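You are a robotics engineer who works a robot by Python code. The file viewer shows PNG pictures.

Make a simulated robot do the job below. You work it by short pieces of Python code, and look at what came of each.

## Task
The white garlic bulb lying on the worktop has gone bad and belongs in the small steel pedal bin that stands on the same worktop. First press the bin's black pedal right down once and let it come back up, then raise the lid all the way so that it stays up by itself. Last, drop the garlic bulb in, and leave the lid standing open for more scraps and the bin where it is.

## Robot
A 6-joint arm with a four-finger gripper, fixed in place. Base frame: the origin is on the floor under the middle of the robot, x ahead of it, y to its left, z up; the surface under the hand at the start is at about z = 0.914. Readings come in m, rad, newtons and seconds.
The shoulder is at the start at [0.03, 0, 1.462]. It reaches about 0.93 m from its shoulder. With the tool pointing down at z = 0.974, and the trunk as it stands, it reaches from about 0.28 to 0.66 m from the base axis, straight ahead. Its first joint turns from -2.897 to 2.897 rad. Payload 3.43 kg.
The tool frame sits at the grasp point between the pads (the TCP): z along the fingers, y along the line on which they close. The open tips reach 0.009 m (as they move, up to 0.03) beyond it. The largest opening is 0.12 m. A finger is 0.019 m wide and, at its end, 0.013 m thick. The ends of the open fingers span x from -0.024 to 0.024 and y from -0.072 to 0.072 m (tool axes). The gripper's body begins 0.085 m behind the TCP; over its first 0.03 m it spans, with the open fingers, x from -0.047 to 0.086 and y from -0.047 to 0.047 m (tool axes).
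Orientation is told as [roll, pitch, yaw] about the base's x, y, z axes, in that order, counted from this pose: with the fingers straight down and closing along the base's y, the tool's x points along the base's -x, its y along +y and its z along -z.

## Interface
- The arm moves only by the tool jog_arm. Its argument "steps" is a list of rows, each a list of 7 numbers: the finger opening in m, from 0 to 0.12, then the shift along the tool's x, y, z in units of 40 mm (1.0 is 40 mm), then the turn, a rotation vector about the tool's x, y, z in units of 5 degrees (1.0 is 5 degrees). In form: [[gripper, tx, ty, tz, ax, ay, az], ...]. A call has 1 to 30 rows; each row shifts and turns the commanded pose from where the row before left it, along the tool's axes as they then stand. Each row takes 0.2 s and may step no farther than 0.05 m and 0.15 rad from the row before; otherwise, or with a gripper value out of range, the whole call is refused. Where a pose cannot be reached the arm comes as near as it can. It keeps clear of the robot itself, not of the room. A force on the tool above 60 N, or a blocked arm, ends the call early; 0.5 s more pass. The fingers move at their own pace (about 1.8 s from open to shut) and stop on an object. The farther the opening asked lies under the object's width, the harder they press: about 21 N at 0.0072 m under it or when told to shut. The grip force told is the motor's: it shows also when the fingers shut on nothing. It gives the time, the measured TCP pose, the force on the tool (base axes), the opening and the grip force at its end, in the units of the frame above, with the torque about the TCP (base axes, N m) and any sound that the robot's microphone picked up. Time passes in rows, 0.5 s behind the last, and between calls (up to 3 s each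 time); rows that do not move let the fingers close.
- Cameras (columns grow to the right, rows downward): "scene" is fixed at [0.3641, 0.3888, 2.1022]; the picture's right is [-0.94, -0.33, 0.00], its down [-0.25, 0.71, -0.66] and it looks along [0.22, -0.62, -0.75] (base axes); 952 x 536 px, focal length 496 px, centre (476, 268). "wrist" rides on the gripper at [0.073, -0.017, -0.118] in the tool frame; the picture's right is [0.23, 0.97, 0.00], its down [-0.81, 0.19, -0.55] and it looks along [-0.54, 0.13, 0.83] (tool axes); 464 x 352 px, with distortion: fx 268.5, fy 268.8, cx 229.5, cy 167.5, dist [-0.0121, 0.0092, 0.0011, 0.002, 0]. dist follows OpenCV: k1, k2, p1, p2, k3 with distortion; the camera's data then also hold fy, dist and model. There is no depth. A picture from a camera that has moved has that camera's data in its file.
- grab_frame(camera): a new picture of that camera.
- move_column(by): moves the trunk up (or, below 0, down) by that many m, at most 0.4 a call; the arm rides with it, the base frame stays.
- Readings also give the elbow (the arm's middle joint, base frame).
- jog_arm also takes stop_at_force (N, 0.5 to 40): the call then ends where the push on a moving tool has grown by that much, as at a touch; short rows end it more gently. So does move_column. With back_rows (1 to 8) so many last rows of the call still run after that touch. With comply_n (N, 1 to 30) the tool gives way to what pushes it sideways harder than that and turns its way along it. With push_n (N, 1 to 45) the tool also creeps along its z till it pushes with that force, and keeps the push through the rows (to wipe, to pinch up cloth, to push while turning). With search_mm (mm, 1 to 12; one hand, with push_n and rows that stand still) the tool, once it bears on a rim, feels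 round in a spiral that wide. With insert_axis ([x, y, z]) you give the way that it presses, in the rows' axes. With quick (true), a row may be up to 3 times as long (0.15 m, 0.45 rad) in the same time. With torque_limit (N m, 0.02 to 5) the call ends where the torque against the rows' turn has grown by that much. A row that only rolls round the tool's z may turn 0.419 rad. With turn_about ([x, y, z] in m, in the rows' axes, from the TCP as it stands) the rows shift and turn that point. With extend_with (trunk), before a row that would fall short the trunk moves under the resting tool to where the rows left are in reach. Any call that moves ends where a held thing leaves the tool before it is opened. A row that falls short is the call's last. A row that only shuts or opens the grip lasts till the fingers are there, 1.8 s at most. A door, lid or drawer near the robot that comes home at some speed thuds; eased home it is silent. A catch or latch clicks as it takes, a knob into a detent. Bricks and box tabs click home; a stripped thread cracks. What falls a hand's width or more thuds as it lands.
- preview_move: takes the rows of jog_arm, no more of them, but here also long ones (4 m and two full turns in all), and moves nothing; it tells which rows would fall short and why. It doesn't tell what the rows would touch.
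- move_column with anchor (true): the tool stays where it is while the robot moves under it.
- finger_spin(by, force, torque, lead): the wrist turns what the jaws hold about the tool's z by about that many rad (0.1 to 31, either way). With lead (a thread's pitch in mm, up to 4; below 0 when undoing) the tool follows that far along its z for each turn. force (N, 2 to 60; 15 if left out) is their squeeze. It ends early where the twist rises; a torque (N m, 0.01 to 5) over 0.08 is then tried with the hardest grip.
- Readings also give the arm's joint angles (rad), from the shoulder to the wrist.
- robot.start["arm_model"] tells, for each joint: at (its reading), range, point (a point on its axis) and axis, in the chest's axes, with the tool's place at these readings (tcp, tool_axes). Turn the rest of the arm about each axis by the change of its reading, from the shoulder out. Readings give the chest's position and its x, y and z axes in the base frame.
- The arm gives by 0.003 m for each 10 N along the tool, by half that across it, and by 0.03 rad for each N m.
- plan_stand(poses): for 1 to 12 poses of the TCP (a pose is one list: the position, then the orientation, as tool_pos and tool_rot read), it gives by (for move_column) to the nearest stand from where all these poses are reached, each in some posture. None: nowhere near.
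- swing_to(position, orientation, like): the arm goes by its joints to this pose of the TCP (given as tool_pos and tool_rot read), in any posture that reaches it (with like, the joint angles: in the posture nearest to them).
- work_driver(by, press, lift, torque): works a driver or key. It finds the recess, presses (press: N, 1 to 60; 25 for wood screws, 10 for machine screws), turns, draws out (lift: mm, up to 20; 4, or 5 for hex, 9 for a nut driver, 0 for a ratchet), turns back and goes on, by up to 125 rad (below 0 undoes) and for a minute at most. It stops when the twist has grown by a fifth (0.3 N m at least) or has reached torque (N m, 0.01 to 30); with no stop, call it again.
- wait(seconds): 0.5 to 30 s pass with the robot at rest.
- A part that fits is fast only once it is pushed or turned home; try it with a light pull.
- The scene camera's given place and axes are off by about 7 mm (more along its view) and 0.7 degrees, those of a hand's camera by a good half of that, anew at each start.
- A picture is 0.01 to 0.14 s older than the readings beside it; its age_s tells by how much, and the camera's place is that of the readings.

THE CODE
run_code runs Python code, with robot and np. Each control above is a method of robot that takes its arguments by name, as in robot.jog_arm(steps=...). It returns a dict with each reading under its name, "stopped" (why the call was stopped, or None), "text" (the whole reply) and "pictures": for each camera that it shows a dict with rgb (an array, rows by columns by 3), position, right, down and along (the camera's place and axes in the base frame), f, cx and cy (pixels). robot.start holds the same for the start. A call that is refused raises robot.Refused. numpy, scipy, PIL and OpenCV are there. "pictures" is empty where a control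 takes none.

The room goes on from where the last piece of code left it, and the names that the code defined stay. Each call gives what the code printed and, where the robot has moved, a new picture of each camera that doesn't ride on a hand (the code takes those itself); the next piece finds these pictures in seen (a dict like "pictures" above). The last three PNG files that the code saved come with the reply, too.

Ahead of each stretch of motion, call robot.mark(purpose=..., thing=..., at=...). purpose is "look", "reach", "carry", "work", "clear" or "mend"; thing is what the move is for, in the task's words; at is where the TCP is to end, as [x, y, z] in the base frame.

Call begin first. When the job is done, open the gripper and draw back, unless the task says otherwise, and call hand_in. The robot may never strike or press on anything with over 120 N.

Request:
begin()

```text
The code runs in /workdir/runs/start0.
clock: 0.0
tool_pos: [0.3333, -0.0257, 1.7089]
tool_rot: [0.0, 0.0, 0.0]
ft_force: [0.2, 0.3, 1.0]
wrist_torque: [-0.02, 0.0, -0.02]
gripper_width: 0.1195
grip_force: 0.1
joint angles: [0.086, -0.086, 0.0, 1.332, 0.0, 1.895, -0.086]
elbow: [0.0377, -0.001, 1.8194]
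trunk travel left (down, up): [-0.373, 0.067]
chest position: [-0.0003, -0.0003, 1.4615]
chest axes: [[1.0, 0.0002, 0.0], [-0.0002, 1.0, 0.0], [0.0, 0.0, 1.0]]
at 0 s; pictures: scene
```

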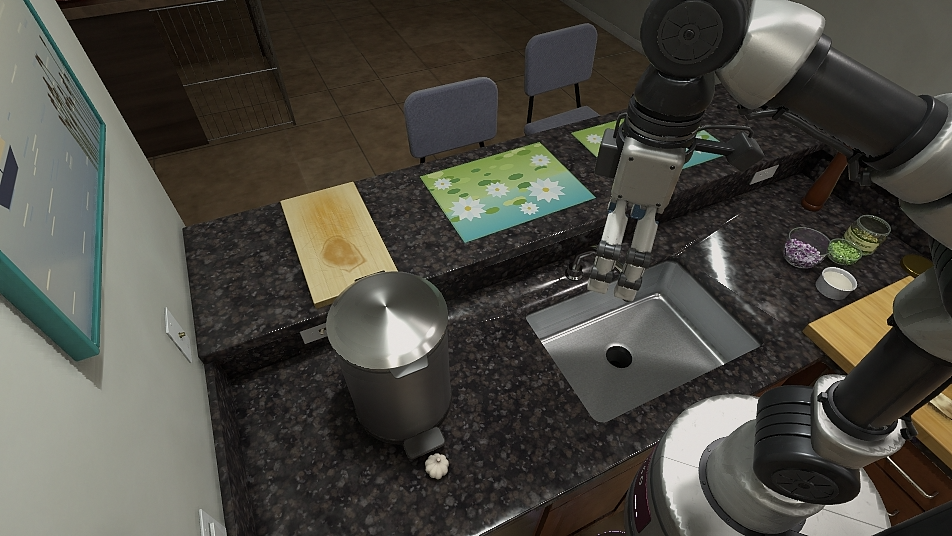

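```python
from PIL import Image
import cv2
s=robot.start
print({k:v for k,v in s.items() if k not in('pictures',)})
for k,p in s['pictures'].items():
    print(k,{a:b for a,b in p.items() if a!='rgb'})
sc=robot.grab_frame(camera='scene')
print(sc.keys())
w=robot.grab_frame(camera='wrist')
for k,p in w['pictures'].items():
    print(k,{a:b for a,b in p.items() if a!='rgb'})
S0=sc['pictures']['scene']; W0=w['pictures']['wrist']
Image.fromarray(W0['rgb']).resize((928,704),Image.LANCZOS).save('w.png')
Image.fromarray(S0['rgb']).crop((300,250,500,500)).resize((1000,1250),Image.LANCZOS).save('c.png')
```

```text
{'stopped': None, 'text': 'clock: 0.0\ntool_pos: [0.3333, -0.0257, 1.7089]\ntool_rot: [0.0, 0.0, 0.0]\nft_force: [0.2, 0.3, 1.0]\nwrist_torque: [-0.02, 0.0, -0.02]\ngripper_width: 0.1195\ngrip_force: 0.1\njoint angles: [0.086, -0.086, 0.0, 1.332, 0.0, 1.895, -0.086]\nelbow: [0.0377, -0.001, 1.8194]\ntrunk travel left (down, up): [-0.373, 0.067]\nchest position: [-0.0003, -0.0003, 1.4615]\nchest axes: [[1.0, 0.0002, 0.0], [-0.0002, 1.0, 0.0], [0.0, 0.0, 1.0]]', 'clock': 0.0, 'tool_pos': [0.3333, -0.0257, 1.7089], 'tool_rot': [0.0, 0.0, 0.0], 'ft_force': [0.2, 0.3, 1.0], 'wrist_torque': [-0.02, 0.0, -0.02], 'gripper_width': 0.1195, 'grip_force': 0.1, 'joint angles': [0.086, -0.086, 0.0, 1.332, 0.0, 1.895, -0.086], 'elbow': [0.0377, -0.001, 1.8194], 'trunk travel left (down, up)': [-0.373, 0.067], 'chest position': [-0.0003, -0.0003, 1.4615], 'chest axes': [[1.0, 0.0002, 0.0], [-0.0002, 1.0, 0.0], [0.0, 0.0, 1.0]], 'arm_model': {'at': [0.08552, -0.08517, 0.0, 1.33134, 0.0, 1.89543, -0.08535], 'range': [[-2.86234, 2.86234], [-1.46608, 2.05949], [0.0, 0.0], [0.03491, 2.56563], [-2.86234, 2.86234], [-2.00713, 2.00713], [-3.00197, 3.00197]], 'point': [[0.03, 0.0, -0.1638], [0.03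, 0.0, 0.0], [0.021, 0.0008, 0.1057], [0.0368, -0.0006, 0.3555], [0.1236, -0.008, 0.4239], [0.3332, -0.026, 0.4947], [0.3332, -0.026, 0.4247]], 'axis': [[0.0, 0.0, -1.0], [0.0853, 0.9964, 0.0], [0.0, 0.0, 0.0], [0.0853, 0.9964, 0.0], [0.9443, -0.0809, 0.319], [0.0853, 0.9964, 0.0001], [0.0, 0.0001, -1.0]], 'slides': [False, False, False, False, False, False, False], 'tcp': [0.3332, -0.026, 0.2467], 'tool_axes': [[-1.0, 0.0001, 0.0], [0.0001, 1.0, 0.0001], [0.0, 0.0001, -1.0]]}}
scene {'position': array([0.3641, 0.3888, 2.1022]), 'right': array([-0.9424, -0.3344,  0.    ]), 'down': array([-0.2505,  0.706 , -0.6624]), 'along': array([ 0.2216, -0.6243, -0.7491]), 'f': 496.2, 'cx': 476.0, 'cy': 268.0, 'age_s': 0.056}
wrist {'position': array([ 0.2601, -0.0442,  1.8255]), 'right': array([-2.292e-01,  9.734e-01,  5.000e-04]), 'down': array([0.8105, 0.1906, 0.5539]), 'along': array([ 0.539 ,  0.1274, -0.8326]), 'f': 268.5, 'cx': 229.5, 'cy': 167.5, 'fy': 268.8, 'dist': array([-0.0121,  0.0092,  0.0011,  0.002 ,  0.    ]), 'model': 'radial', 'age_s': 0.034}
dict_keys(['stopped', 'text', 'taken', 'pictures'])
wrist {'position': array([ 0.2601, -0.0442,  1.8255]), 'right': array([-2.292e-01,  9.734e-01,  5.000e-04]), 'down': array([0.8105, 0.1906, 0.5539]), 'along': array([ 0.539 ,  0.1274, -0.8326]), 'f': 268.5, 'cx': 229.5, 'cy': 167.5, 'fy': 268.8, 'dist': array([-0.0121,  0.0092,  0.0011,  0.002 ,  0.    ]), 'model': 'radial', 'age_s': 0.034}
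at 0 s; pictures: w.png, c.png
```

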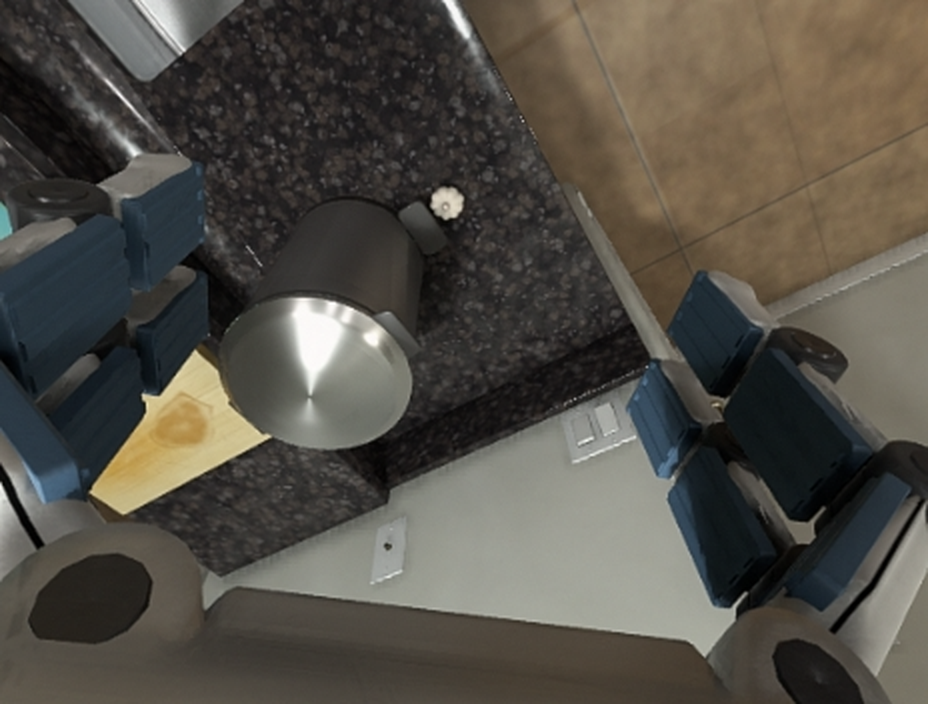

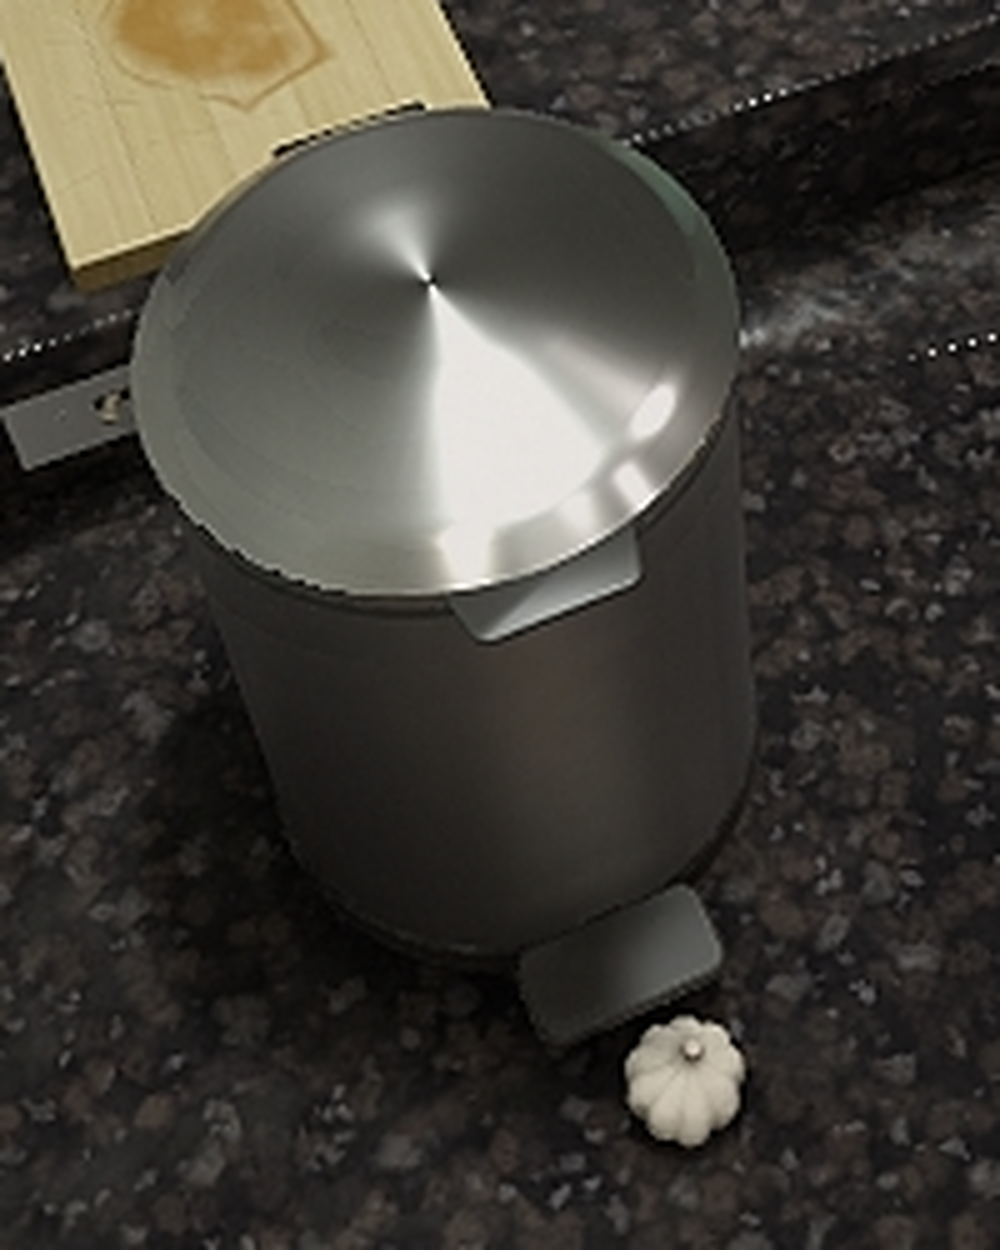

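```python
from scipy.spatial.transform import Rotation as Rot
np.set_printoptions(precision=4,suppress=True,linewidth=160)
def grab(cam,n=6):
    ps=[robot.grab_frame(camera=cam)['pictures'][cam] for _ in range(n)]
    p=dict(ps[-1]); p['rgb']=np.mean([q['rgb'].astype(float) for q in ps],0).round().astype(np.uint8)
    return p
def Kd(p):
    return np.array([[p['f'],0,p['cx']],[0,p.get('fy',p['f']),p['cy']],[0,0,1.]]), np.array(p.get('dist',np.zeros(5)),float)
def ray(p,u,v):
    K,d=Kd(p)
    x,y=cv2.undistortPoints(np.array([[[u,v]]],float),K,d)[0,0]
    r=x*np.array(p['right'])+y*np.array(p['down'])+np.array(p['along'])
    return np.array(p['position']), r/np.linalg.norm(r)
def proj(p,X):
    X=np.atleast_2d(X)-np.array(p['position'])
    C=np.stack([X@np.array(p[k]) for k in('right','down','along')],1)
    K,d=Kd(p)
    return cv2.projectPoints(C,np.zeros(3),np.zeros(3),K,d)[0][:,0]
def onz(p,u,v,z):
    o,r=ray(p,u,v); return o+r*(z-o[2])/r[2]
def tri(obs):
    A=np.zeros((3,3));b=np.zeros(3);L=[]
    for p,u,v in obs:
        o,r=ray(p,u,v);M=np.eye(3)-np.outer(r,r);A+=M;b+=M@o;L.append((o,M))
    X=np.linalg.solve(A,b)
    return X,[round(float(np.linalg.norm(M@(X-o))),4) for o,M in L]
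def crop(p,box,k,name,gamma=1.0,pts=None,grid=True):
    im=(255*(p['rgb']/255.)**gamma).astype(np.uint8)
    x0,y0,x1,y1=box
    c=cv2.resize(im[y0:y1,x0:x1],None,fx=k,fy=k,interpolation=cv2.INTER_CUBIC).copy()
    if grid:
        st=10 if k>=5 else 20 if k>=3 else 50
        for x in range((x0//st+1)*st,x1,st):
            X=int((x-x0+.5)*k); cv2.line(c,(X,0),(X,8),(255,255,0),1); cv2.putText(c,str(x),(X-12,20),0,0.4,(255,255,0),1)
        for y in range((y0//st+1)*st,y1,st):
            Y=int((y-y0+.5)*k); cv2.line(c,(0,Y),(8,Y),(255,255,0),1); cv2.putText(c,str(y),(10,Y+4),0,0.4,(255,255,0),1)
    if pts is not None:
        for u,v in proj(p,pts):
            if abs(u)<5000 and abs(v)<5000: cv2.circle(c,(int((u-x0+.5)*k),int((v-y0+.5)*k)),2,(255,0,0),-1)
    Image.fromarray(c).save(name)
S0=grab('scene');W0=grab('wrist')
crop(S0,(310,260,470,490),6,'a.png',0.6)
crop(W0,(100,80,250,235),8,'b.png',0.6)
print('apex',tri([(S0,385.6,306),(W0,154.5,198)]))
print('garlic tip',tri([(S0,438.2,459.3),(W0,222.5,103)]))
```

```text
apex (array([ 0.7455, -0.1303,  1.2876]), [0.0004, 0.0004])
garlic tip (array([0.5917, 0.0068, 0.9218]), [0.0039, 0.0039])
at 0 s; pictures: a.png, b.png
```

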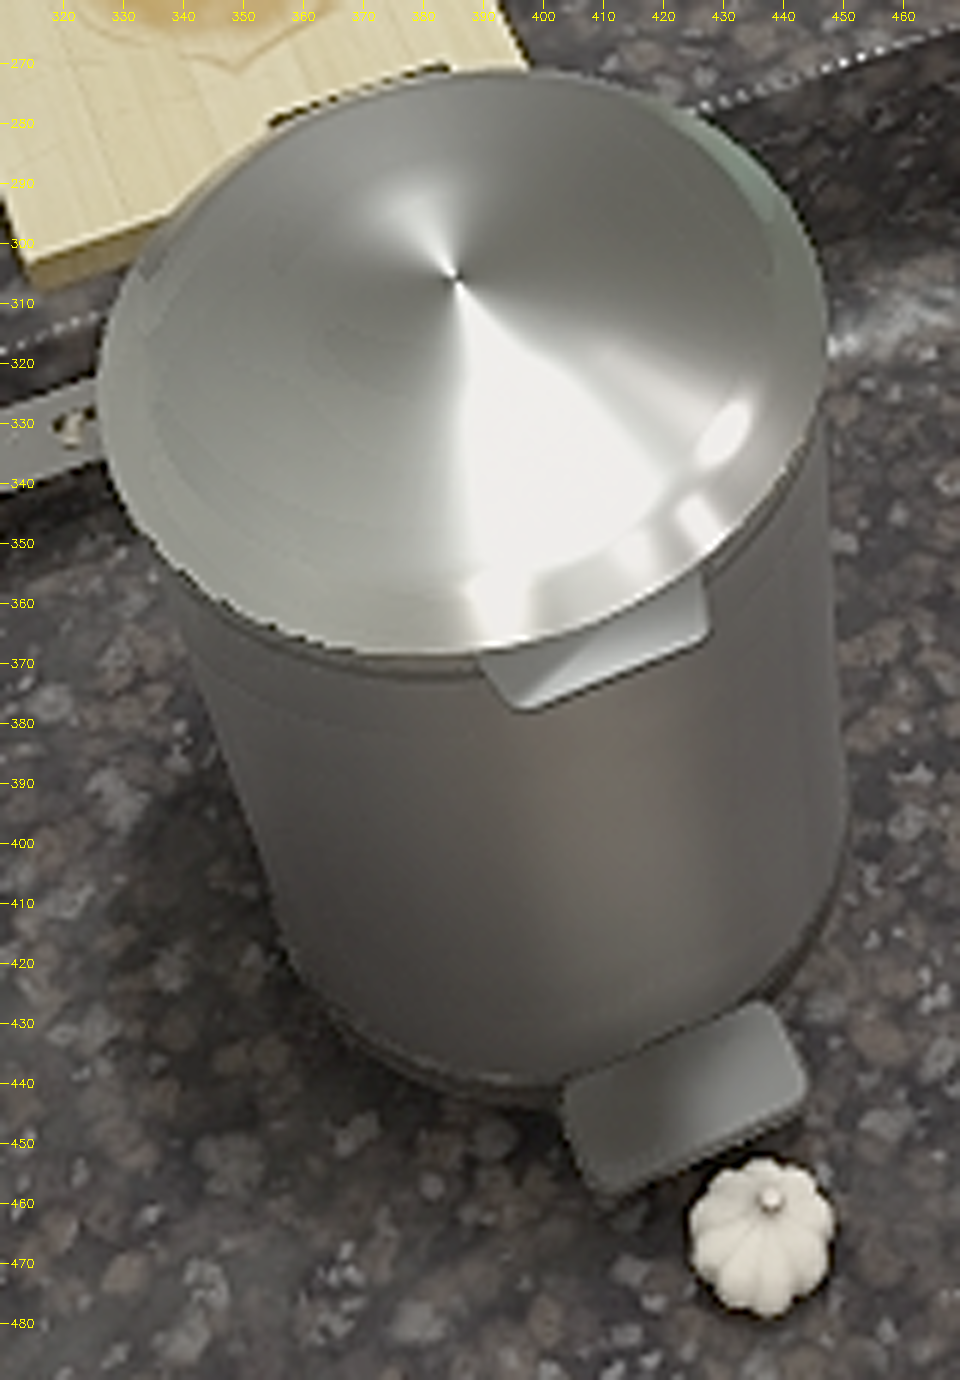

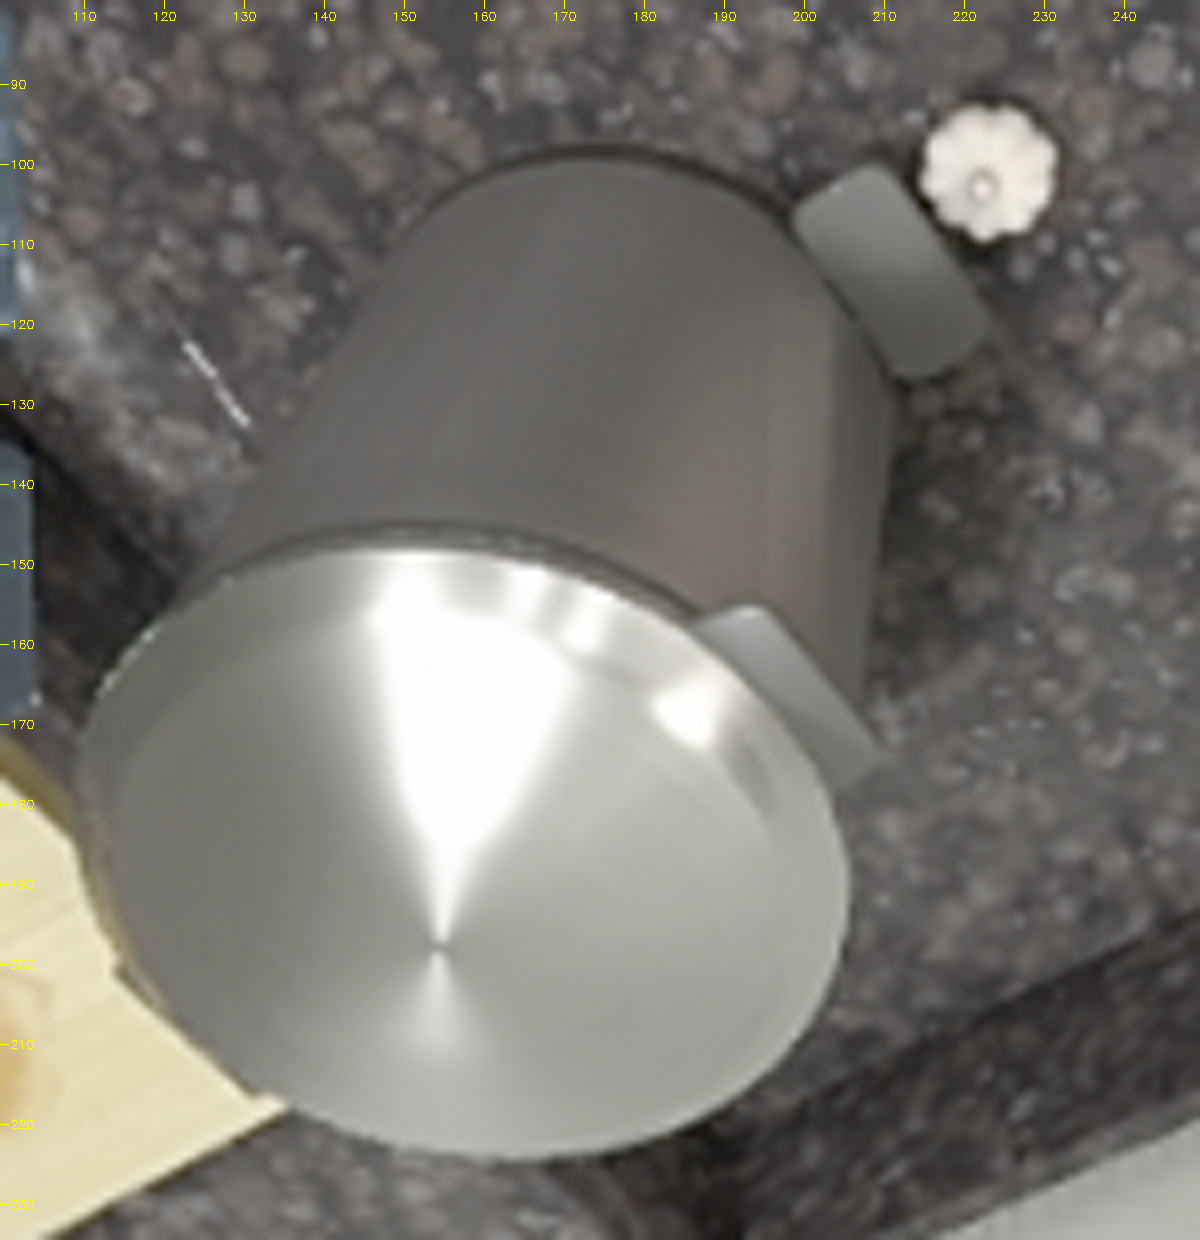

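```python
F={'apex':((385.4,305.8),(154.4,197.9)),
'gtip':((438.0,459.2),(222.3,103)),
'gcen':((436.5,465.8),(223.1,101.1)),
'tab_near':((428,365.5),(194.3,154.5)),
'tab_far':((395.6,378.5),(210,174.8)),
'tab_near_root':((426,355),(186,158)),
'tab_far_root':((389,368.5),(203,179.5)),
'ped_near_front':((445,442.5),(209.5,99)),
'ped_far_front':((409,459.5),(224,122)),
'ped_near_back':((437.5,425),(198,105.5)),
'ped_far_back':((402,441),(212.5,128)),
'hinge_near':((384.5,270.5),(113.5,200.7)),
'hinge_far':((354.5,279.7),(131,216.5)),
'sinkcorner':((526,317),(74,40)),
'backcorner':((203,358),(194,244)),
'board_near':((398,271),(100,175)),
'board_farback':((280,201),(61,257)),
}
for k,(a,b) in F.items():
    print(k,*tri([(S0,*a),(W0,*b)]))
for z in (0.914,0.94,0.96):
    print(z,onz(S0,436.5,465.8,z),onz(W0,223.1,101.1,z))
crop(S0,(150,150,800,536),2,'a.png',0.6)
crop(W0,(0,0,464,352),3,'b.png',0.6)
```

```text
apex [ 0.7462 -0.1309  1.2868] [0.0001, 0.0001]
gtip [0.5925 0.0062 0.9201] [0.004, 0.004]
gcen [0.5977 0.0099 0.8831] [0.0034, 0.0034]
tab_near [ 0.6193 -0.0515  1.2457] [0.0017, 0.0017]
tab_far [ 0.6648 -0.0013  1.2539] [0.0008, 0.0008]
tab_near_root [ 0.6315 -0.0701  1.2497] [0.0014, 0.0014]
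tab_far_root [ 0.686  -0.0167  1.2523] [0.0016, 0.0016]
ped_near_front [ 0.5935 -0.0404  0.9087] [0.0048, 0.0048]
ped_far_front [0.6594 0.0286 0.9191] [0.0017, 0.0017]
ped_near_back [ 0.628  -0.0763  0.9057] [0.0054, 0.0054]
ped_far_back [ 0.6949 -0.0076  0.915 ] [0.0022, 0.0022]
hinge_near [ 0.8118 -0.2459  1.2517] [0.0026, 0.0026]
hinge_far [ 0.861  -0.1963  1.2537] [0.0017, 0.0017]
sinkcorner [ 0.5216 -0.5302  0.8273] [0.0024, 0.0024]
backcorner [1.2045 0.0132 1.0388] [0.0087, 0.0087]
board_near [ 0.8322 -0.334   1.1365] [0.0048, 0.0048]
board_farback [ 1.3286 -0.5161  1.0948] [0.006, 0.006]
0.914 [0.5949 0.0179 0.914 ] [0.5834 0.0093 0.914 ]
0.94 [0.5898 0.026  0.94  ] [0.5742 0.0077 0.94  ]
0.96 [0.5859 0.0323 0.96  ] [0.5671 0.0066 0.96  ]
at 0 s; pictures: a.png, b.png
```

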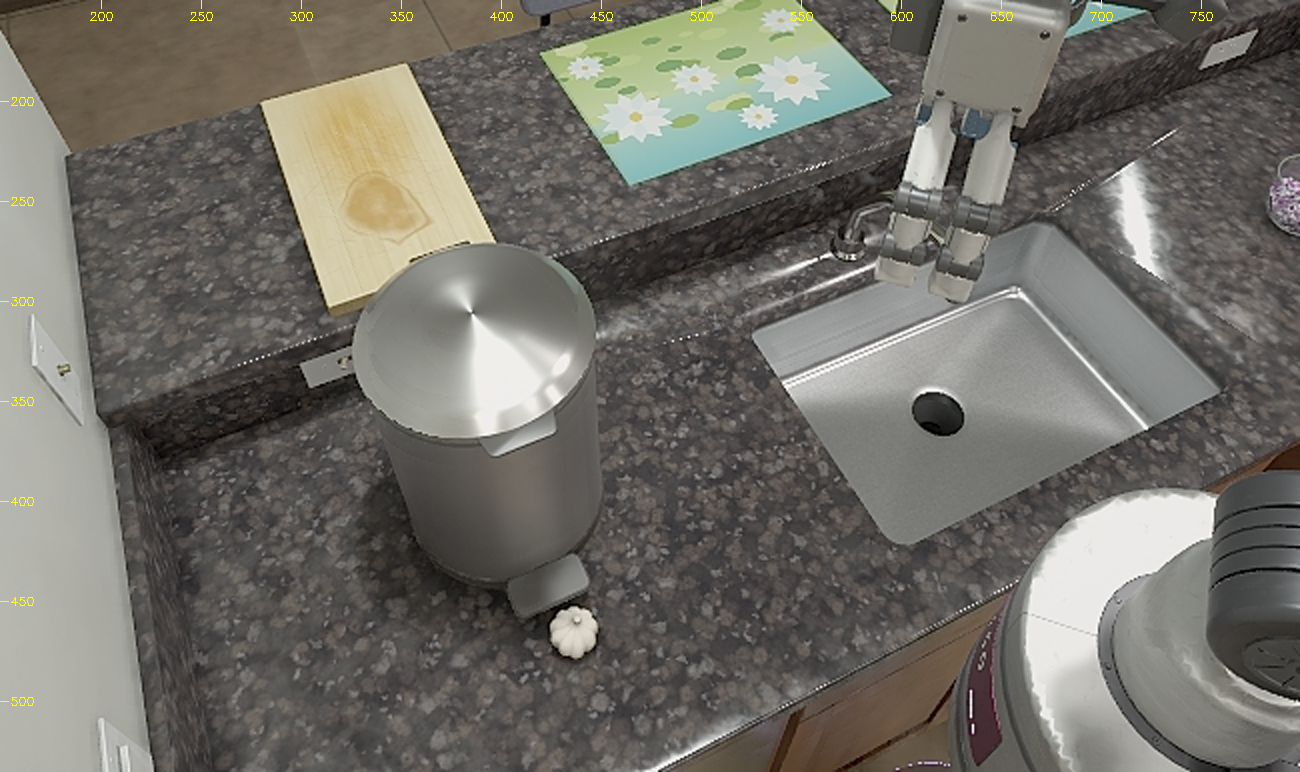

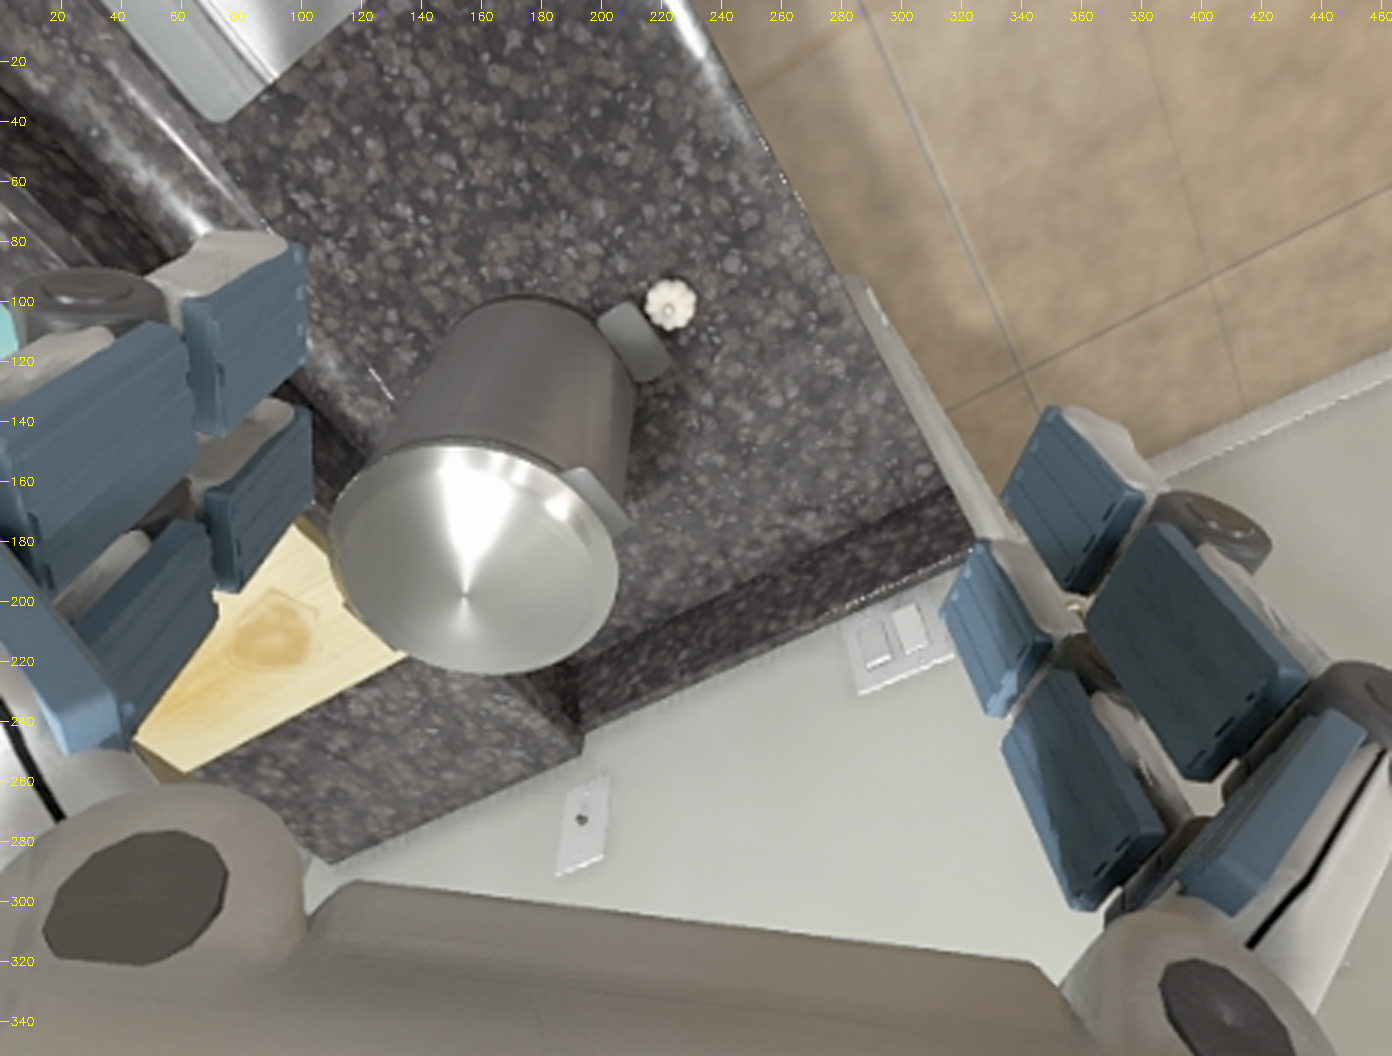

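```python
ZT=0.914
def ortho(p,z,x0,x1,y0,y1,res):
    xs=np.arange(x0,x1,res);ys=np.arange(y0,y1,res)
    X,Y=np.meshgrid(xs,ys)
    P=np.stack([X.ravel(),Y.ravel(),np.full(X.size,z)],1)
    uv=proj(p,P)
    D=P-np.array(p['position']); bad=(D@np.array(p['along']))/np.linalg.norm(D,axis=1)<0.5
    uv[bad]=-100
    uv=uv.reshape(X.shape+(2,)).astype(np.float32)
    return cv2.remap(p['rgb'],uv[...,0],uv[...,1],cv2.INTER_CUBIC),xs,ys
def planematch(p,q,box,res=0.002,h=18,srch=14,step=18,thr=0.6,z=ZT,blur=1.0):
    A,xs,ys=ortho(p,z,*box,res);B,_,_=ortho(q,z,*box,res)
    def pre(I):
        g=np.log(cv2.cvtColor(I,cv2.COLOR_RGB2GRAY).astype(np.float32)+10)
        return cv2.GaussianBlur(g,(0,0),blur)-cv2.GaussianBlur(g,(0,0),6)
    a,b=pre(A),pre(B);out=[]
    for i in range(h+srch,len(ys)-h-srch,step):
        for j in range(h+srch,len(xs)-h-srch,step):
            pa=A[i-h:i+h+1,j-h:j+h+1].mean(2);pb=B[i-h:i+h+1,j-h:j+h+1].mean(2)
            if pa.min()==0 or pb.min()==0 or pa.max()>150 or pb.max()>170: continue
            r=cv2.matchTemplate(b[i-h-srch:i+h+srch+1,j-h-srch:j+h+srch+1],a[i-h:i+h+1,j-h:j+h+1],cv2.TM_CCOEFF_NORMED)
            _,m,_,(u,v)=cv2.minMaxLoc(r)
            if m>thr and 0<u<2*srch and 0<v<2*srch:
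                du=.5*(r[v,u-1]-r[v,u+1])/(r[v,u-1]-2*m+r[v,u+1]);dv=.5*(r[v-1,u]-r[v+1,u])/(r[v-1,u]-2*m+r[v+1,u])
                Pa=np.array([xs[j],ys[i],z]);Pb=Pa+np.array([(u+du-srch)*res,(v+dv-srch)*res,0])
                out.append((proj(p,Pa)[0],proj(q,Pb)[0],Pa,Pb-Pa,m))
    return out,A,B
M0,A,B=planematch(S0,W0,(0.1,1.2,-0.6,0.5),thr=0.55)
for m in M0: print(m[2],m[3],round(m[4],2))
Image.fromarray((255*(np.hstack([A,B])/255.)**.6).astype(np.uint8)[::-1]).save('a.png')
```

```text
[ 0.452 -0.536  0.914] [ 0.0163 -0.0003  0.    ] 0.73
[ 0.524 -0.392  0.914] [-0.0128 -0.022   0.    ] 0.95
[ 0.56  -0.392  0.914] [-0.0123 -0.0216  0.    ] 0.97
[ 0.488 -0.356  0.914] [-0.0137 -0.0212  0.    ] 0.93
[ 0.524 -0.356  0.914] [-0.0133 -0.0209  0.    ] 0.93
[ 0.56  -0.356  0.914] [-0.0124 -0.021   0.    ] 0.95
[ 0.596 -0.356  0.914] [-0.0121 -0.0206  0.    ] 0.96
[ 0.632 -0.356  0.914] [-0.012  -0.0202  0.    ] 0.94
[ 0.668 -0.356  0.914] [-0.0115 -0.0196  0.    ] 0.83
[ 0.416 -0.32   0.914] [-0.0144 -0.0207  0.    ] 0.79
[ 0.452 -0.32   0.914] [-0.0144 -0.0207  0.    ] 0.95
[ 0.488 -0.32   0.914] [-0.014  -0.0204  0.    ] 0.96
[ 0.524 -0.32   0.914] [-0.0135 -0.0201  0.    ] 0.96
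[ 0.56  -0.32   0.914] [-0.0129 -0.0201  0.    ] 0.96
[ 0.596 -0.32   0.914] [-0.0125 -0.0197  0.    ] 0.97
[ 0.632 -0.32   0.914] [-0.012  -0.0196  0.    ] 0.97
[ 0.668 -0.32   0.914] [-0.0118 -0.0193  0.    ] 0.86
[ 0.416 -0.284  0.914] [-0.0149 -0.02    0.    ] 0.93
[ 0.452 -0.284  0.914] [-0.0147 -0.0197  0.    ] 0.96
[ 0.488 -0.284  0.914] [-0.0143 -0.0195  0.    ] 0.97
[ 0.524 -0.284  0.914] [-0.0138 -0.0193  0.    ] 0.96
[ 0.56  -0.284  0.914] [-0.0133 -0.019   0.    ] 0.94
[ 0.596 -0.284  0.914] [-0.0128 -0.0187  0.    ] 0.95
[ 0.632 -0.284  0.914] [-0.0123 -0.0187  0.    ] 0.96
[ 0.668 -0.284  0.914] [-0.0121 -0.0186  0.    ] 0.73
[ 0.416 -0.248  0.914] [-0.0152 -0.0196  0.    ] 0.95
[ 0.452 -0.248  0.914] [-0.0148 -0.0191  0.    ] 0.95
[ 0.488 -0.248  0.914] [-0.0144 -0.0187  0.    ] 0.96
[ 0.524 -0.248  0.914] [-0.0139 -0.0184  0.    ] 0.97
[ 0.56  -0.248  0.914] [-0.0134 -0.0184  0.    ] 0.97
[ 0.596 -0.248  0.914] [-0.013  -0.0182  0.    ] 0.95
[ 0.632 -0.248  0.914] [-0.0127 -0.018   0.    ] 0.93
[ 0.668 -0.248  0.914] [-0.0129 -0.0178  0.    ] 0.58
[ 0.38  -0.212  0.914] [-0.0158 -0.0188  0.    ] 0.68
[ 0.416 -0.212  0.914] [-0.0155 -0.0185  0.    ] 0.96
[ 0.452 -0.212  0.914] [-0.0149 -0.0184  0.    ] 0.96
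[ 0.488 -0.212  0.914] [-0.0144 -0.0181  0.    ] 0.98
[ 0.524 -0.212  0.914] [-0.0141 -0.0179  0.    ] 0.98
[ 0.56  -0.212  0.914] [-0.0137 -0.0177  0.    ] 0.97
[ 0.596 -0.212  0.914] [-0.0132 -0.0173  0.    ] 0.95
[ 0.632 -0.212  0.914] [-0.013  -0.0175  0.    ] 0.8
[ 0.38  -0.176  0.914] [-0.0156 -0.018   0.    ] 0.86
[ 0.416 -0.176  0.914] [-0.0156 -0.0179  0.    ] 0.97
[ 0.452 -0.176  0.914] [-0.0152 -0.0177  0.    ] 0.96
[ 0.488 -0.176  0.914] [-0.0147 -0.0173  0.    ] 0.95
[ 0.524 -0.176  0.914] [-0.0144 -0.0173  0.    ] 0.96
[ 0.56  -0.176  0.914] [-0.014 -0.017  0.   ] 0.95
[ 0.596 -0.176  0.914] [-0.0133 -0.0168  0.    ] 0.83
[ 0.632 -0.176  0.914] [-0.012  -0.0163  0.    ] 0.65
[ 0.38  -0.14   0.914] [-0.0159 -0.0175  0.    ] 0.93
[ 0.416 -0.14   0.914] [-0.0156 -0.0171  0.    ] 0.96
[ 0.452 -0.14   0.914] [-0.0152 -0.017   0.    ] 0.95
[ 0.488 -0.14   0.914] [-0.0146 -0.0166  0.    ] 0.96
[ 0.524 -0.14   0.914] [-0.0145 -0.0165  0.    ] 0.96
[ 0.56  -0.14   0.914] [-0.0143 -0.0162  0.    ] 0.97
[ 0.596 -0.14   0.914] [-0.0131 -0.0161  0.    ] 0.79
[ 0.632 -0.14   0.914] [-0.012  -0.0157  0.    ] 0.69
[ 0.668 -0.14   0.914] [-0.0097 -0.001   0.    ] 0.77
[ 0.38  -0.104  0.914] [-0.0163 -0.0168  0.    ] 0.97
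[ 0.416 -0.104  0.914] [-0.016  -0.0165  0.    ] 0.98
[ 0.452 -0.104  0.914] [-0.0156 -0.0164  0.    ] 0.98
[ 0.488 -0.104  0.914] [-0.015  -0.0163  0.    ] 0.97
[ 0.524 -0.104  0.914] [-0.0148 -0.0158  0.    ] 0.97
[ 0.56  -0.104  0.914] [-0.0145 -0.0157  0.    ] 0.97
[ 0.596 -0.104  0.914] [-0.0135 -0.0152  0.    ] 0.81
[ 0.632 -0.104  0.914] [-0.0097 -0.0003  0.    ] 0.7
[ 0.668 -0.104  0.914] [-0.0086  0.0003  0.    ] 0.91
[ 0.38  -0.068  0.914] [-0.0163 -0.0162  0.    ] 0.97
[ 0.416 -0.068  0.914] [-0.016 -0.016  0.   ] 0.98
[ 0.452 -0.068  0.914] [-0.0157 -0.0158  0.    ] 0.98
[ 0.488 -0.068  0.914] [-0.0154 -0.0155  0.    ] 0.97
[ 0.524 -0.068  0.914] [-0.015  -0.0152  0.    ] 0.95
[ 0.56  -0.068  0.914] [-0.0147 -0.0151  0.    ] 0.94
[ 0.596 -0.068  0.914] [-0.0076  0.0006  0.    ] 0.55
[ 0.632 -0.068  0.914] [-0.0076  0.0006  0.    ] 0.84
[ 0.668 -0.068  0.914] [-0.0076 -0.0002  0.    ] 0.9
[ 0.38  -0.032  0.914] [-0.0155 -0.0157  0.    ] 0.77
[ 0.416 -0.032  0.914] [-0.0161 -0.0156  0.    ] 0.98
[ 0.452 -0.032  0.914] [-0.0158 -0.0153  0.    ] 0.98
[ 0.488 -0.032  0.914] [-0.0156 -0.0151  0.    ] 0.96
[ 0.524 -0.032  0.914] [-0.0153 -0.015   0.    ] 0.94
[ 0.668 -0.032  0.914] [-0.0058  0.0013  0.    ] 0.79
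[ 0.74  -0.032  0.914] [ 0.0268 -0.0039  0.    ] 0.59
[0.38  0.004 0.914] [-0.0142 -0.0165  0.    ] 0.62
[0.416 0.004 0.914] [-0.0161 -0.015   0.    ] 0.91
[0.452 0.004 0.914] [-0.016  -0.0147  0.    ] 0.98
[0.488 0.004 0.914] [-0.0157 -0.0147  0.    ] 0.97
[0.74  0.004 0.914] [-0.014  -0.0112  0.    ] 0.8
[0.776 0.004 0.914] [-0.0136 -0.0095  0.    ] 0.69
[0.452 0.04  0.914] [-0.0161 -0.0144  0.    ] 0.97
[0.488 0.04  0.914] [-0.0159 -0.0143  0.    ] 0.98
[0.74  0.04  0.914] [-0.0141 -0.0119  0.    ] 0.89
[0.776 0.04  0.914] [-0.014  -0.0109  0.    ] 0.81
[0.812 0.04  0.914] [-0.0139 -0.0112  0.    ] 0.76
[0.848 0.04  0.914] [-0.0137 -0.0116  0.    ] 0.76
[0.884 0.04  0.914] [-0.0137 -0.011   0.    ] 0.63
[0.488 0.076 0.914] [-0.0161 -0.0138  0.    ] 0.97
[0.524 0.076 0.914] [-0.0159 -0.0136  0.    ] 0.97
[0.668 0.076 0.914] [-0.0147 -0.0126  0.    ] 0.92
[0.704 0.076 0.914] [-0.0147 -0.0123  0.    ] 0.95
[0.74  0.076 0.914] [-0.0145 -0.0122  0.    ] 0.95
[0.776 0.076 0.914] [-0.0143 -0.0122  0.    ] 0.95
[0.812 0.076 0.914] [-0.0143 -0.012   0.    ] 0.96
[0.848 0.076 0.914] [-0.0142 -0.0117  0.    ] 0.95
[0.884 0.076 0.914] [-0.0142 -0.0115  0.    ] 0.93
[0.92  0.076 0.914] [-0.0138 -0.0112  0.    ] 0.93
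[0.956 0.076 0.914] [-0.0137 -0.0109  0.    ] 0.91
[0.992 0.076 0.914] [-0.0134 -0.0102  0.    ] 0.8
[1.028 0.076 0.914] [-0.0136 -0.0092  0.    ] 0.68
[1.064 0.076 0.914] [-0.0132 -0.0088  0.    ] 0.64
[1.1   0.076 0.914] [-0.013 -0.009  0.   ] 0.6
[0.56  0.112 0.914] [-0.0157 -0.0129  0.    ] 0.79
[0.596 0.112 0.914] [-0.0155 -0.0128  0.    ] 0.94
[0.632 0.112 0.914] [-0.0153 -0.0127  0.    ] 0.95
[0.668 0.112 0.914] [-0.0151 -0.0125  0.    ] 0.95
[0.704 0.112 0.914] [-0.0151 -0.0122  0.    ] 0.97
[0.74  0.112 0.914] [-0.0149 -0.0118  0.    ] 0.96
[0.776 0.112 0.914] [-0.0148 -0.0118  0.    ] 0.95
[0.812 0.112 0.914] [-0.0146 -0.0116  0.    ] 0.95
[0.848 0.112 0.914] [-0.0145 -0.0113  0.    ] 0.94
[0.884 0.112 0.914] [-0.0145 -0.0111  0.    ] 0.92
[0.92  0.112 0.914] [-0.0142 -0.011   0.    ] 0.92
[0.956 0.112 0.914] [-0.0143 -0.0108  0.    ] 0.91
[0.992 0.112 0.914] [-0.014  -0.0106  0.    ] 0.9
[1.028 0.112 0.914] [-0.0137 -0.0102  0.    ] 0.81
[1.064 0.112 0.914] [-0.0128 -0.0102  0.    ] 0.58
[0.668 0.148 0.914] [-0.0156 -0.0121  0.    ] 0.88
[0.704 0.148 0.914] [-0.0154 -0.0119  0.    ] 0.98
[0.74  0.148 0.914] [-0.0153 -0.0117  0.    ] 0.97
[0.776 0.148 0.914] [-0.0153 -0.0116  0.    ] 0.96
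[0.812 0.148 0.914] [-0.0151 -0.0114  0.    ] 0.94
[0.848 0.148 0.914] [-0.0146 -0.0109  0.    ] 0.92
[0.884 0.148 0.914] [-0.0147 -0.0108  0.    ] 0.92
[0.92  0.148 0.914] [-0.015  -0.0105  0.    ] 0.92
[0.956 0.148 0.914] [-0.0149 -0.0105  0.    ] 0.9
[0.992 0.148 0.914] [-0.0146 -0.0106  0.    ] 0.75
[0.776 0.184 0.914] [-0.0154 -0.0116  0.    ] 0.9
[0.812 0.184 0.914] [-0.0155 -0.0112  0.    ] 0.94
[0.848 0.184 0.914] [-0.0152 -0.0107  0.    ] 0.9
[0.884 0.184 0.914] [-0.0153 -0.0105  0.    ] 0.9
[0.92  0.184 0.914] [-0.0153 -0.0105  0.    ] 0.93
[0.956 0.184 0.914] [-0.015  -0.0101  0.    ] 0.87
[0.992 0.184 0.914] [-0.0141 -0.0102  0.    ] 0.66
[0.884 0.22  0.914] [-0.0156 -0.0104  0.    ] 0.88
[0.92  0.22  0.914] [-0.0155 -0.0101  0.    ] 0.88
[0.956 0.22  0.914] [-0.0147 -0.0096  0.    ] 0.62
at 0 s; pictures: a.png
```

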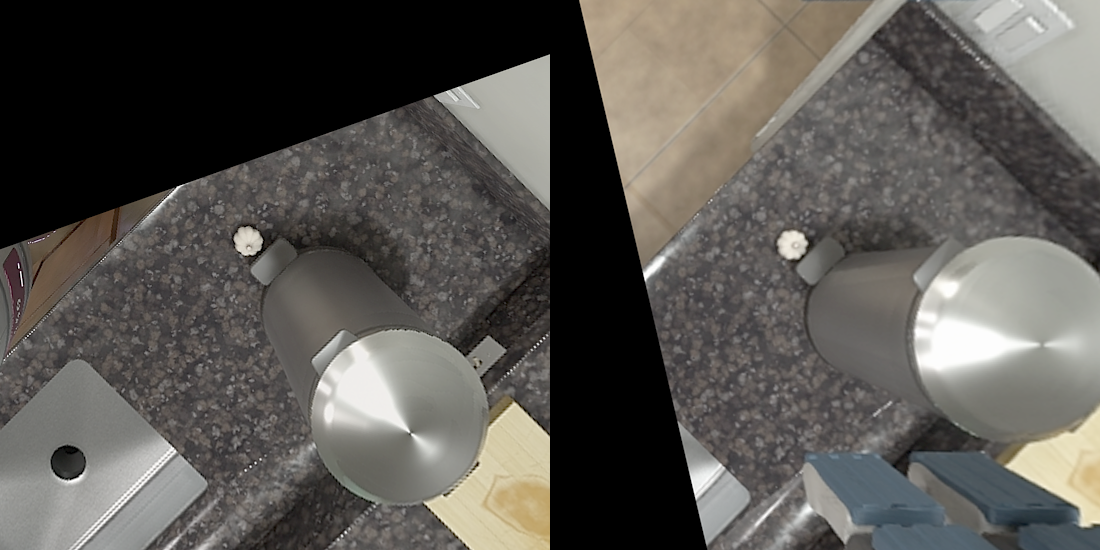

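```python
from scipy.optimize import least_squares
def corr(p,d):
    R=np.stack([p['right'],p['down'],p['along']],1)
    U,_,Vt=np.linalg.svd(R);R=U@Vt
    q=dict(p);q['position']=np.array(p['position'])+R@d[:3]
    R2=R@Rot.from_rotvec(d[3:6]).as_matrix()
    q['right'],q['down'],q['along']=R2.T
    return q
def C(p,x=None):
    x=CAL if x is None else x
    return corr(p,x[6:12] if 'dist' in p else x[:6])
def rays(p,uv):
    K,d=Kd(p)
    xy=cv2.undistortPoints(np.array(uv,float).reshape(-1,1,2),K,d)[:,0]
    r=xy[:,:1]*p['right']+xy[:,1:]*p['down']+p['along']
    return r/np.linalg.norm(r,axis=1,keepdims=True)
def onzs(p,uv,z):
    r=rays(p,uv);o=p['position'];return o+r*((z-o[2])/r[:,2:])
pairs=[(S0,W0,[m for m in M0 if m[4]>0.92])]
pts3=[[(S0,*F[k][0]),(W0,*F[k][1])] for k in('apex','gtip','gcen')]
def fitcal():
    def res(x):
        r=[x[:3]/np.array([.004,.004,.007]),x[3:6]/0.008,x[6:9]/np.array([.0025,.0025,.004]),x[9:12]/0.0045,[x[12]/0.002]]
        for p,q,M in pairs:
            a=onzs(C(p,x),[m[0] for m in M],ZT+x[12]);b=onzs(C(q,x),[m[1] for m in M],ZT+x[12])
            r.append(((a-b)[:,:2]/0.0005).ravel())
        for ob in pts3:
            ob2=[(C(p,x),u,v) for p,u,v in ob]
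            X,_=tri(ob2)
            for p,u,v in ob2: r.append((proj(p,X)[0]-[u,v])/0.4)
        return np.concatenate(r)
    s=least_squares(res,np.zeros(13),x_scale=0.005,loss='soft_l1',f_scale=2)
    print('cal',s.x,'rms',np.sqrt(np.mean(s.fun**2)),'sd',np.sqrt(np.diag(np.linalg.inv(s.jac.T@s.jac))))
    return s.x
CAL=fitcal()
P3={}
for k,(a,b) in F.items():
    P3[k],e=tri([(C(S0),*a),(C(W0),*b)]);print(k,P3[k],e)
```

```text
cal [ 0.0038  0.0027 -0.0079  0.0095  0.0087 -0.0078 -0.0012  0.0011  0.0028  0.0003  0.0015  0.0049  0.0002] rms 0.300798166600842 sd [0.0031 0.0028 0.0046 0.0022 0.0034 0.0034 0.0024 0.0023 0.0036 0.0021 0.0032 0.0038 0.002 ]
apex [ 0.7279 -0.1275  1.3069] [0.0002, 0.0002]
gtip [0.5743 0.0068 0.9629] [0.0, 0.0]
gcen [0.5788 0.0103 0.9286] [0.0007, 0.0007]
tab_near [ 0.6036 -0.0499  1.2692] [0.0001, 0.0001]
tab_far [ 0.6494 -0.0018  1.2738] [0.0012, 0.0012]
tab_near_root [ 0.6153 -0.0679  1.2734] [0.0001, 0.0001]
tab_far_root [ 0.67   -0.0169  1.2722] [0.0001, 0.0001]
ped_near_front [ 0.5743 -0.0376  0.9549] [0.0011, 0.0011]
ped_far_front [0.6392 0.028  0.9597] [0.0018, 0.0018]
ped_near_back [ 0.6069 -0.0718  0.9532] [0.0023, 0.0023]
ped_far_back [ 0.6729 -0.0068  0.9567] [0.0008, 0.0008]
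hinge_near [ 0.7901 -0.2384  1.2748] [0.0007, 0.0007]
hinge_far [ 0.84   -0.1916  1.2738] [0.0003, 0.0003]
sinkcorner [ 0.4954 -0.4783  0.9264] [0.0026, 0.0026]
backcorner [1.1766 0.0113 1.0601] [0.0075, 0.0075]
board_near [ 0.805  -0.3199  1.1705] [0.007, 0.007]
board_farback [ 1.2979 -0.5058  1.1158] [0.0012, 0.0012]
at 0 s; pictures: none, as the robot has not moved
```

```python
def c2p(box,k,pts): return [((x/k-.5+box[0]),(y/k-.5+box[1])) for x,y in pts]
rimS=c2p((310,260),6,[(98,385),(115,480),(170,560),(260,622),(400,654),(620,612),(740,528),(805,430),(828,320),(795,205),(700,115),(500,70),(220,180),(130,285)])
rimW=c2p((100,80),8,[(76,780),(110,675),(230,580),(400,548),(600,580),(780,705),(850,885),(810,1020),(680,1125),(510,1160),(330,1125),(115,945)])
def rres(x):
    r=[]
    for p,uv in((C(S0),rimS),(C(W0),rimW)):
        P=onzs(p,uv,x[2]);r+=list(np.linalg.norm(P[:,:2]-x[:2],axis=1)-x[3])
    return np.array(r)
s_=least_squares(rres,[0.728,-0.127,1.27,0.115]);print(s_.x,s_.fun)
BC=np.array([0.728,-0.1275,0]);ang=np.radians(135)
fw=np.array([np.cos(ang),np.sin(ang),0]);lt=np.array([-fw[1],fw[0],0]);up=np.array([0,0,1.])
def B(f,l,z): return BC+f*fw+l*lt+z*up
def toB(P): D=np.array(P)-BC; return np.stack([D@fw,D@lt,D@up],-1)
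for k in P3: print(k,toB(P3[k]))
th=np.linspace(0,2*np.pi,60)
pts=np.array([B(r*np.cos(t),r*np.sin(t),z) for t in th for r,z in((0.116,1.277),(0.114,0.914))]+[P3['gtip']*[1,1,0]+[0.029*np.cos(t),0.029*np.sin(t),0.934] for t in th[::3]])
crop(C(S0),(310,260,470,490),5,'a.png',0.6,pts)
crop(C(W0),(100,80,250,235),6,'b.png',0.6,pts)
crop(S0,(560,0,830,320),4,'c.png',0.6)
AM=robot.start['arm_model']
def fk(q,chest):
    R=np.eye(3);t=np.zeros(3);J=[]
    for i in range(7):
        a=np.array(AM['axis'][i]);p=np.array(AM['point'][i])
        J.append(R@p+t+chest)
        if np.linalg.norm(a)<.1: continue
        Ri=Rot.from_rotvec(a/np.linalg.norm(a)*(q[i]-AM['at'][i])).as_matrix()
        t=t+R@(p-Ri@p);R=R@Ri
    return R@np.array(AM['tcp'])+t+chest,R@np.array(AM['tool_axes']).T,np.array(J)
IDX=[0,1,3,4,5,6];LO=np.array(AM['range'])[IDX,0];HI=np.array(AM['range'])[IDX,1]
def ik(P,R,cz,q0):
    ch=np.array([0,0,cz])
    def r(x):
        q=np.zeros(7);q[IDX]=x;p,Rm,_=fk(q,ch)
        return np.r_[p-P,0.2*Rot.from_matrix(Rm.T@R).as_rotvec()]
    s=least_squares(r,np.clip(np.array(q0)[IDX],LO+1e-4,HI-1e-4),bounds=(LO,HI))
    q=np.zeros(7);q[IDX]=s.x;return q,np.linalg.norm(s.fun)
R0=np.diag([-1.,1,-1])
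def rpy2R(r): return Rot.from_euler('xyz',r).as_matrix()@R0
def R2rpy(R): return Rot.from_matrix(R@R0).as_euler('xyz')
```

```text
[ 0.7256 -0.1257  1.276   0.1243] [ 0.0011  0.0008  0.0002  0.0001 -0.0005 -0.0006 -0.001  -0.0018 -0.0012  0.0003  0.0011 -0.0003 -0.0037 -0.001  -0.0003  0.0014  0.0008 -0.0006  0.0015
  0.0019 -0.0001 -0.001  -0.0004  0.0017  0.002  -0.0007]
apex [0.     0.0001 1.3069]
gtip [0.2037 0.0138 0.9629]
gcen [0.203  0.0081 0.9286]
tab_near [0.1428 0.0331 1.2692]
tab_far [ 0.1444 -0.0332  1.2738]
tab_near_root [0.1219 0.0376 1.2734]
tab_far_root [ 0.1192 -0.0372  1.2722]
ped_near_front [0.1723 0.0451 0.9549]
ped_far_front [ 0.1728 -0.0471  0.9597]
ped_near_back [0.125  0.0462 0.9532]
ped_far_back [ 0.1243 -0.0464  0.9567]
hinge_near [-0.1223  0.0345  1.2748]
hinge_far [-0.1245 -0.0339  1.2738]
sinkcorner [-0.0836  0.4125  0.9264]
backcorner [-0.219  -0.4153  1.0601]
board_near [-0.1905  0.0816  1.1705]
board_farback [-0.6705 -0.1355  1.1158]
at 0 s; pictures: a.png, b.png, c.png
```

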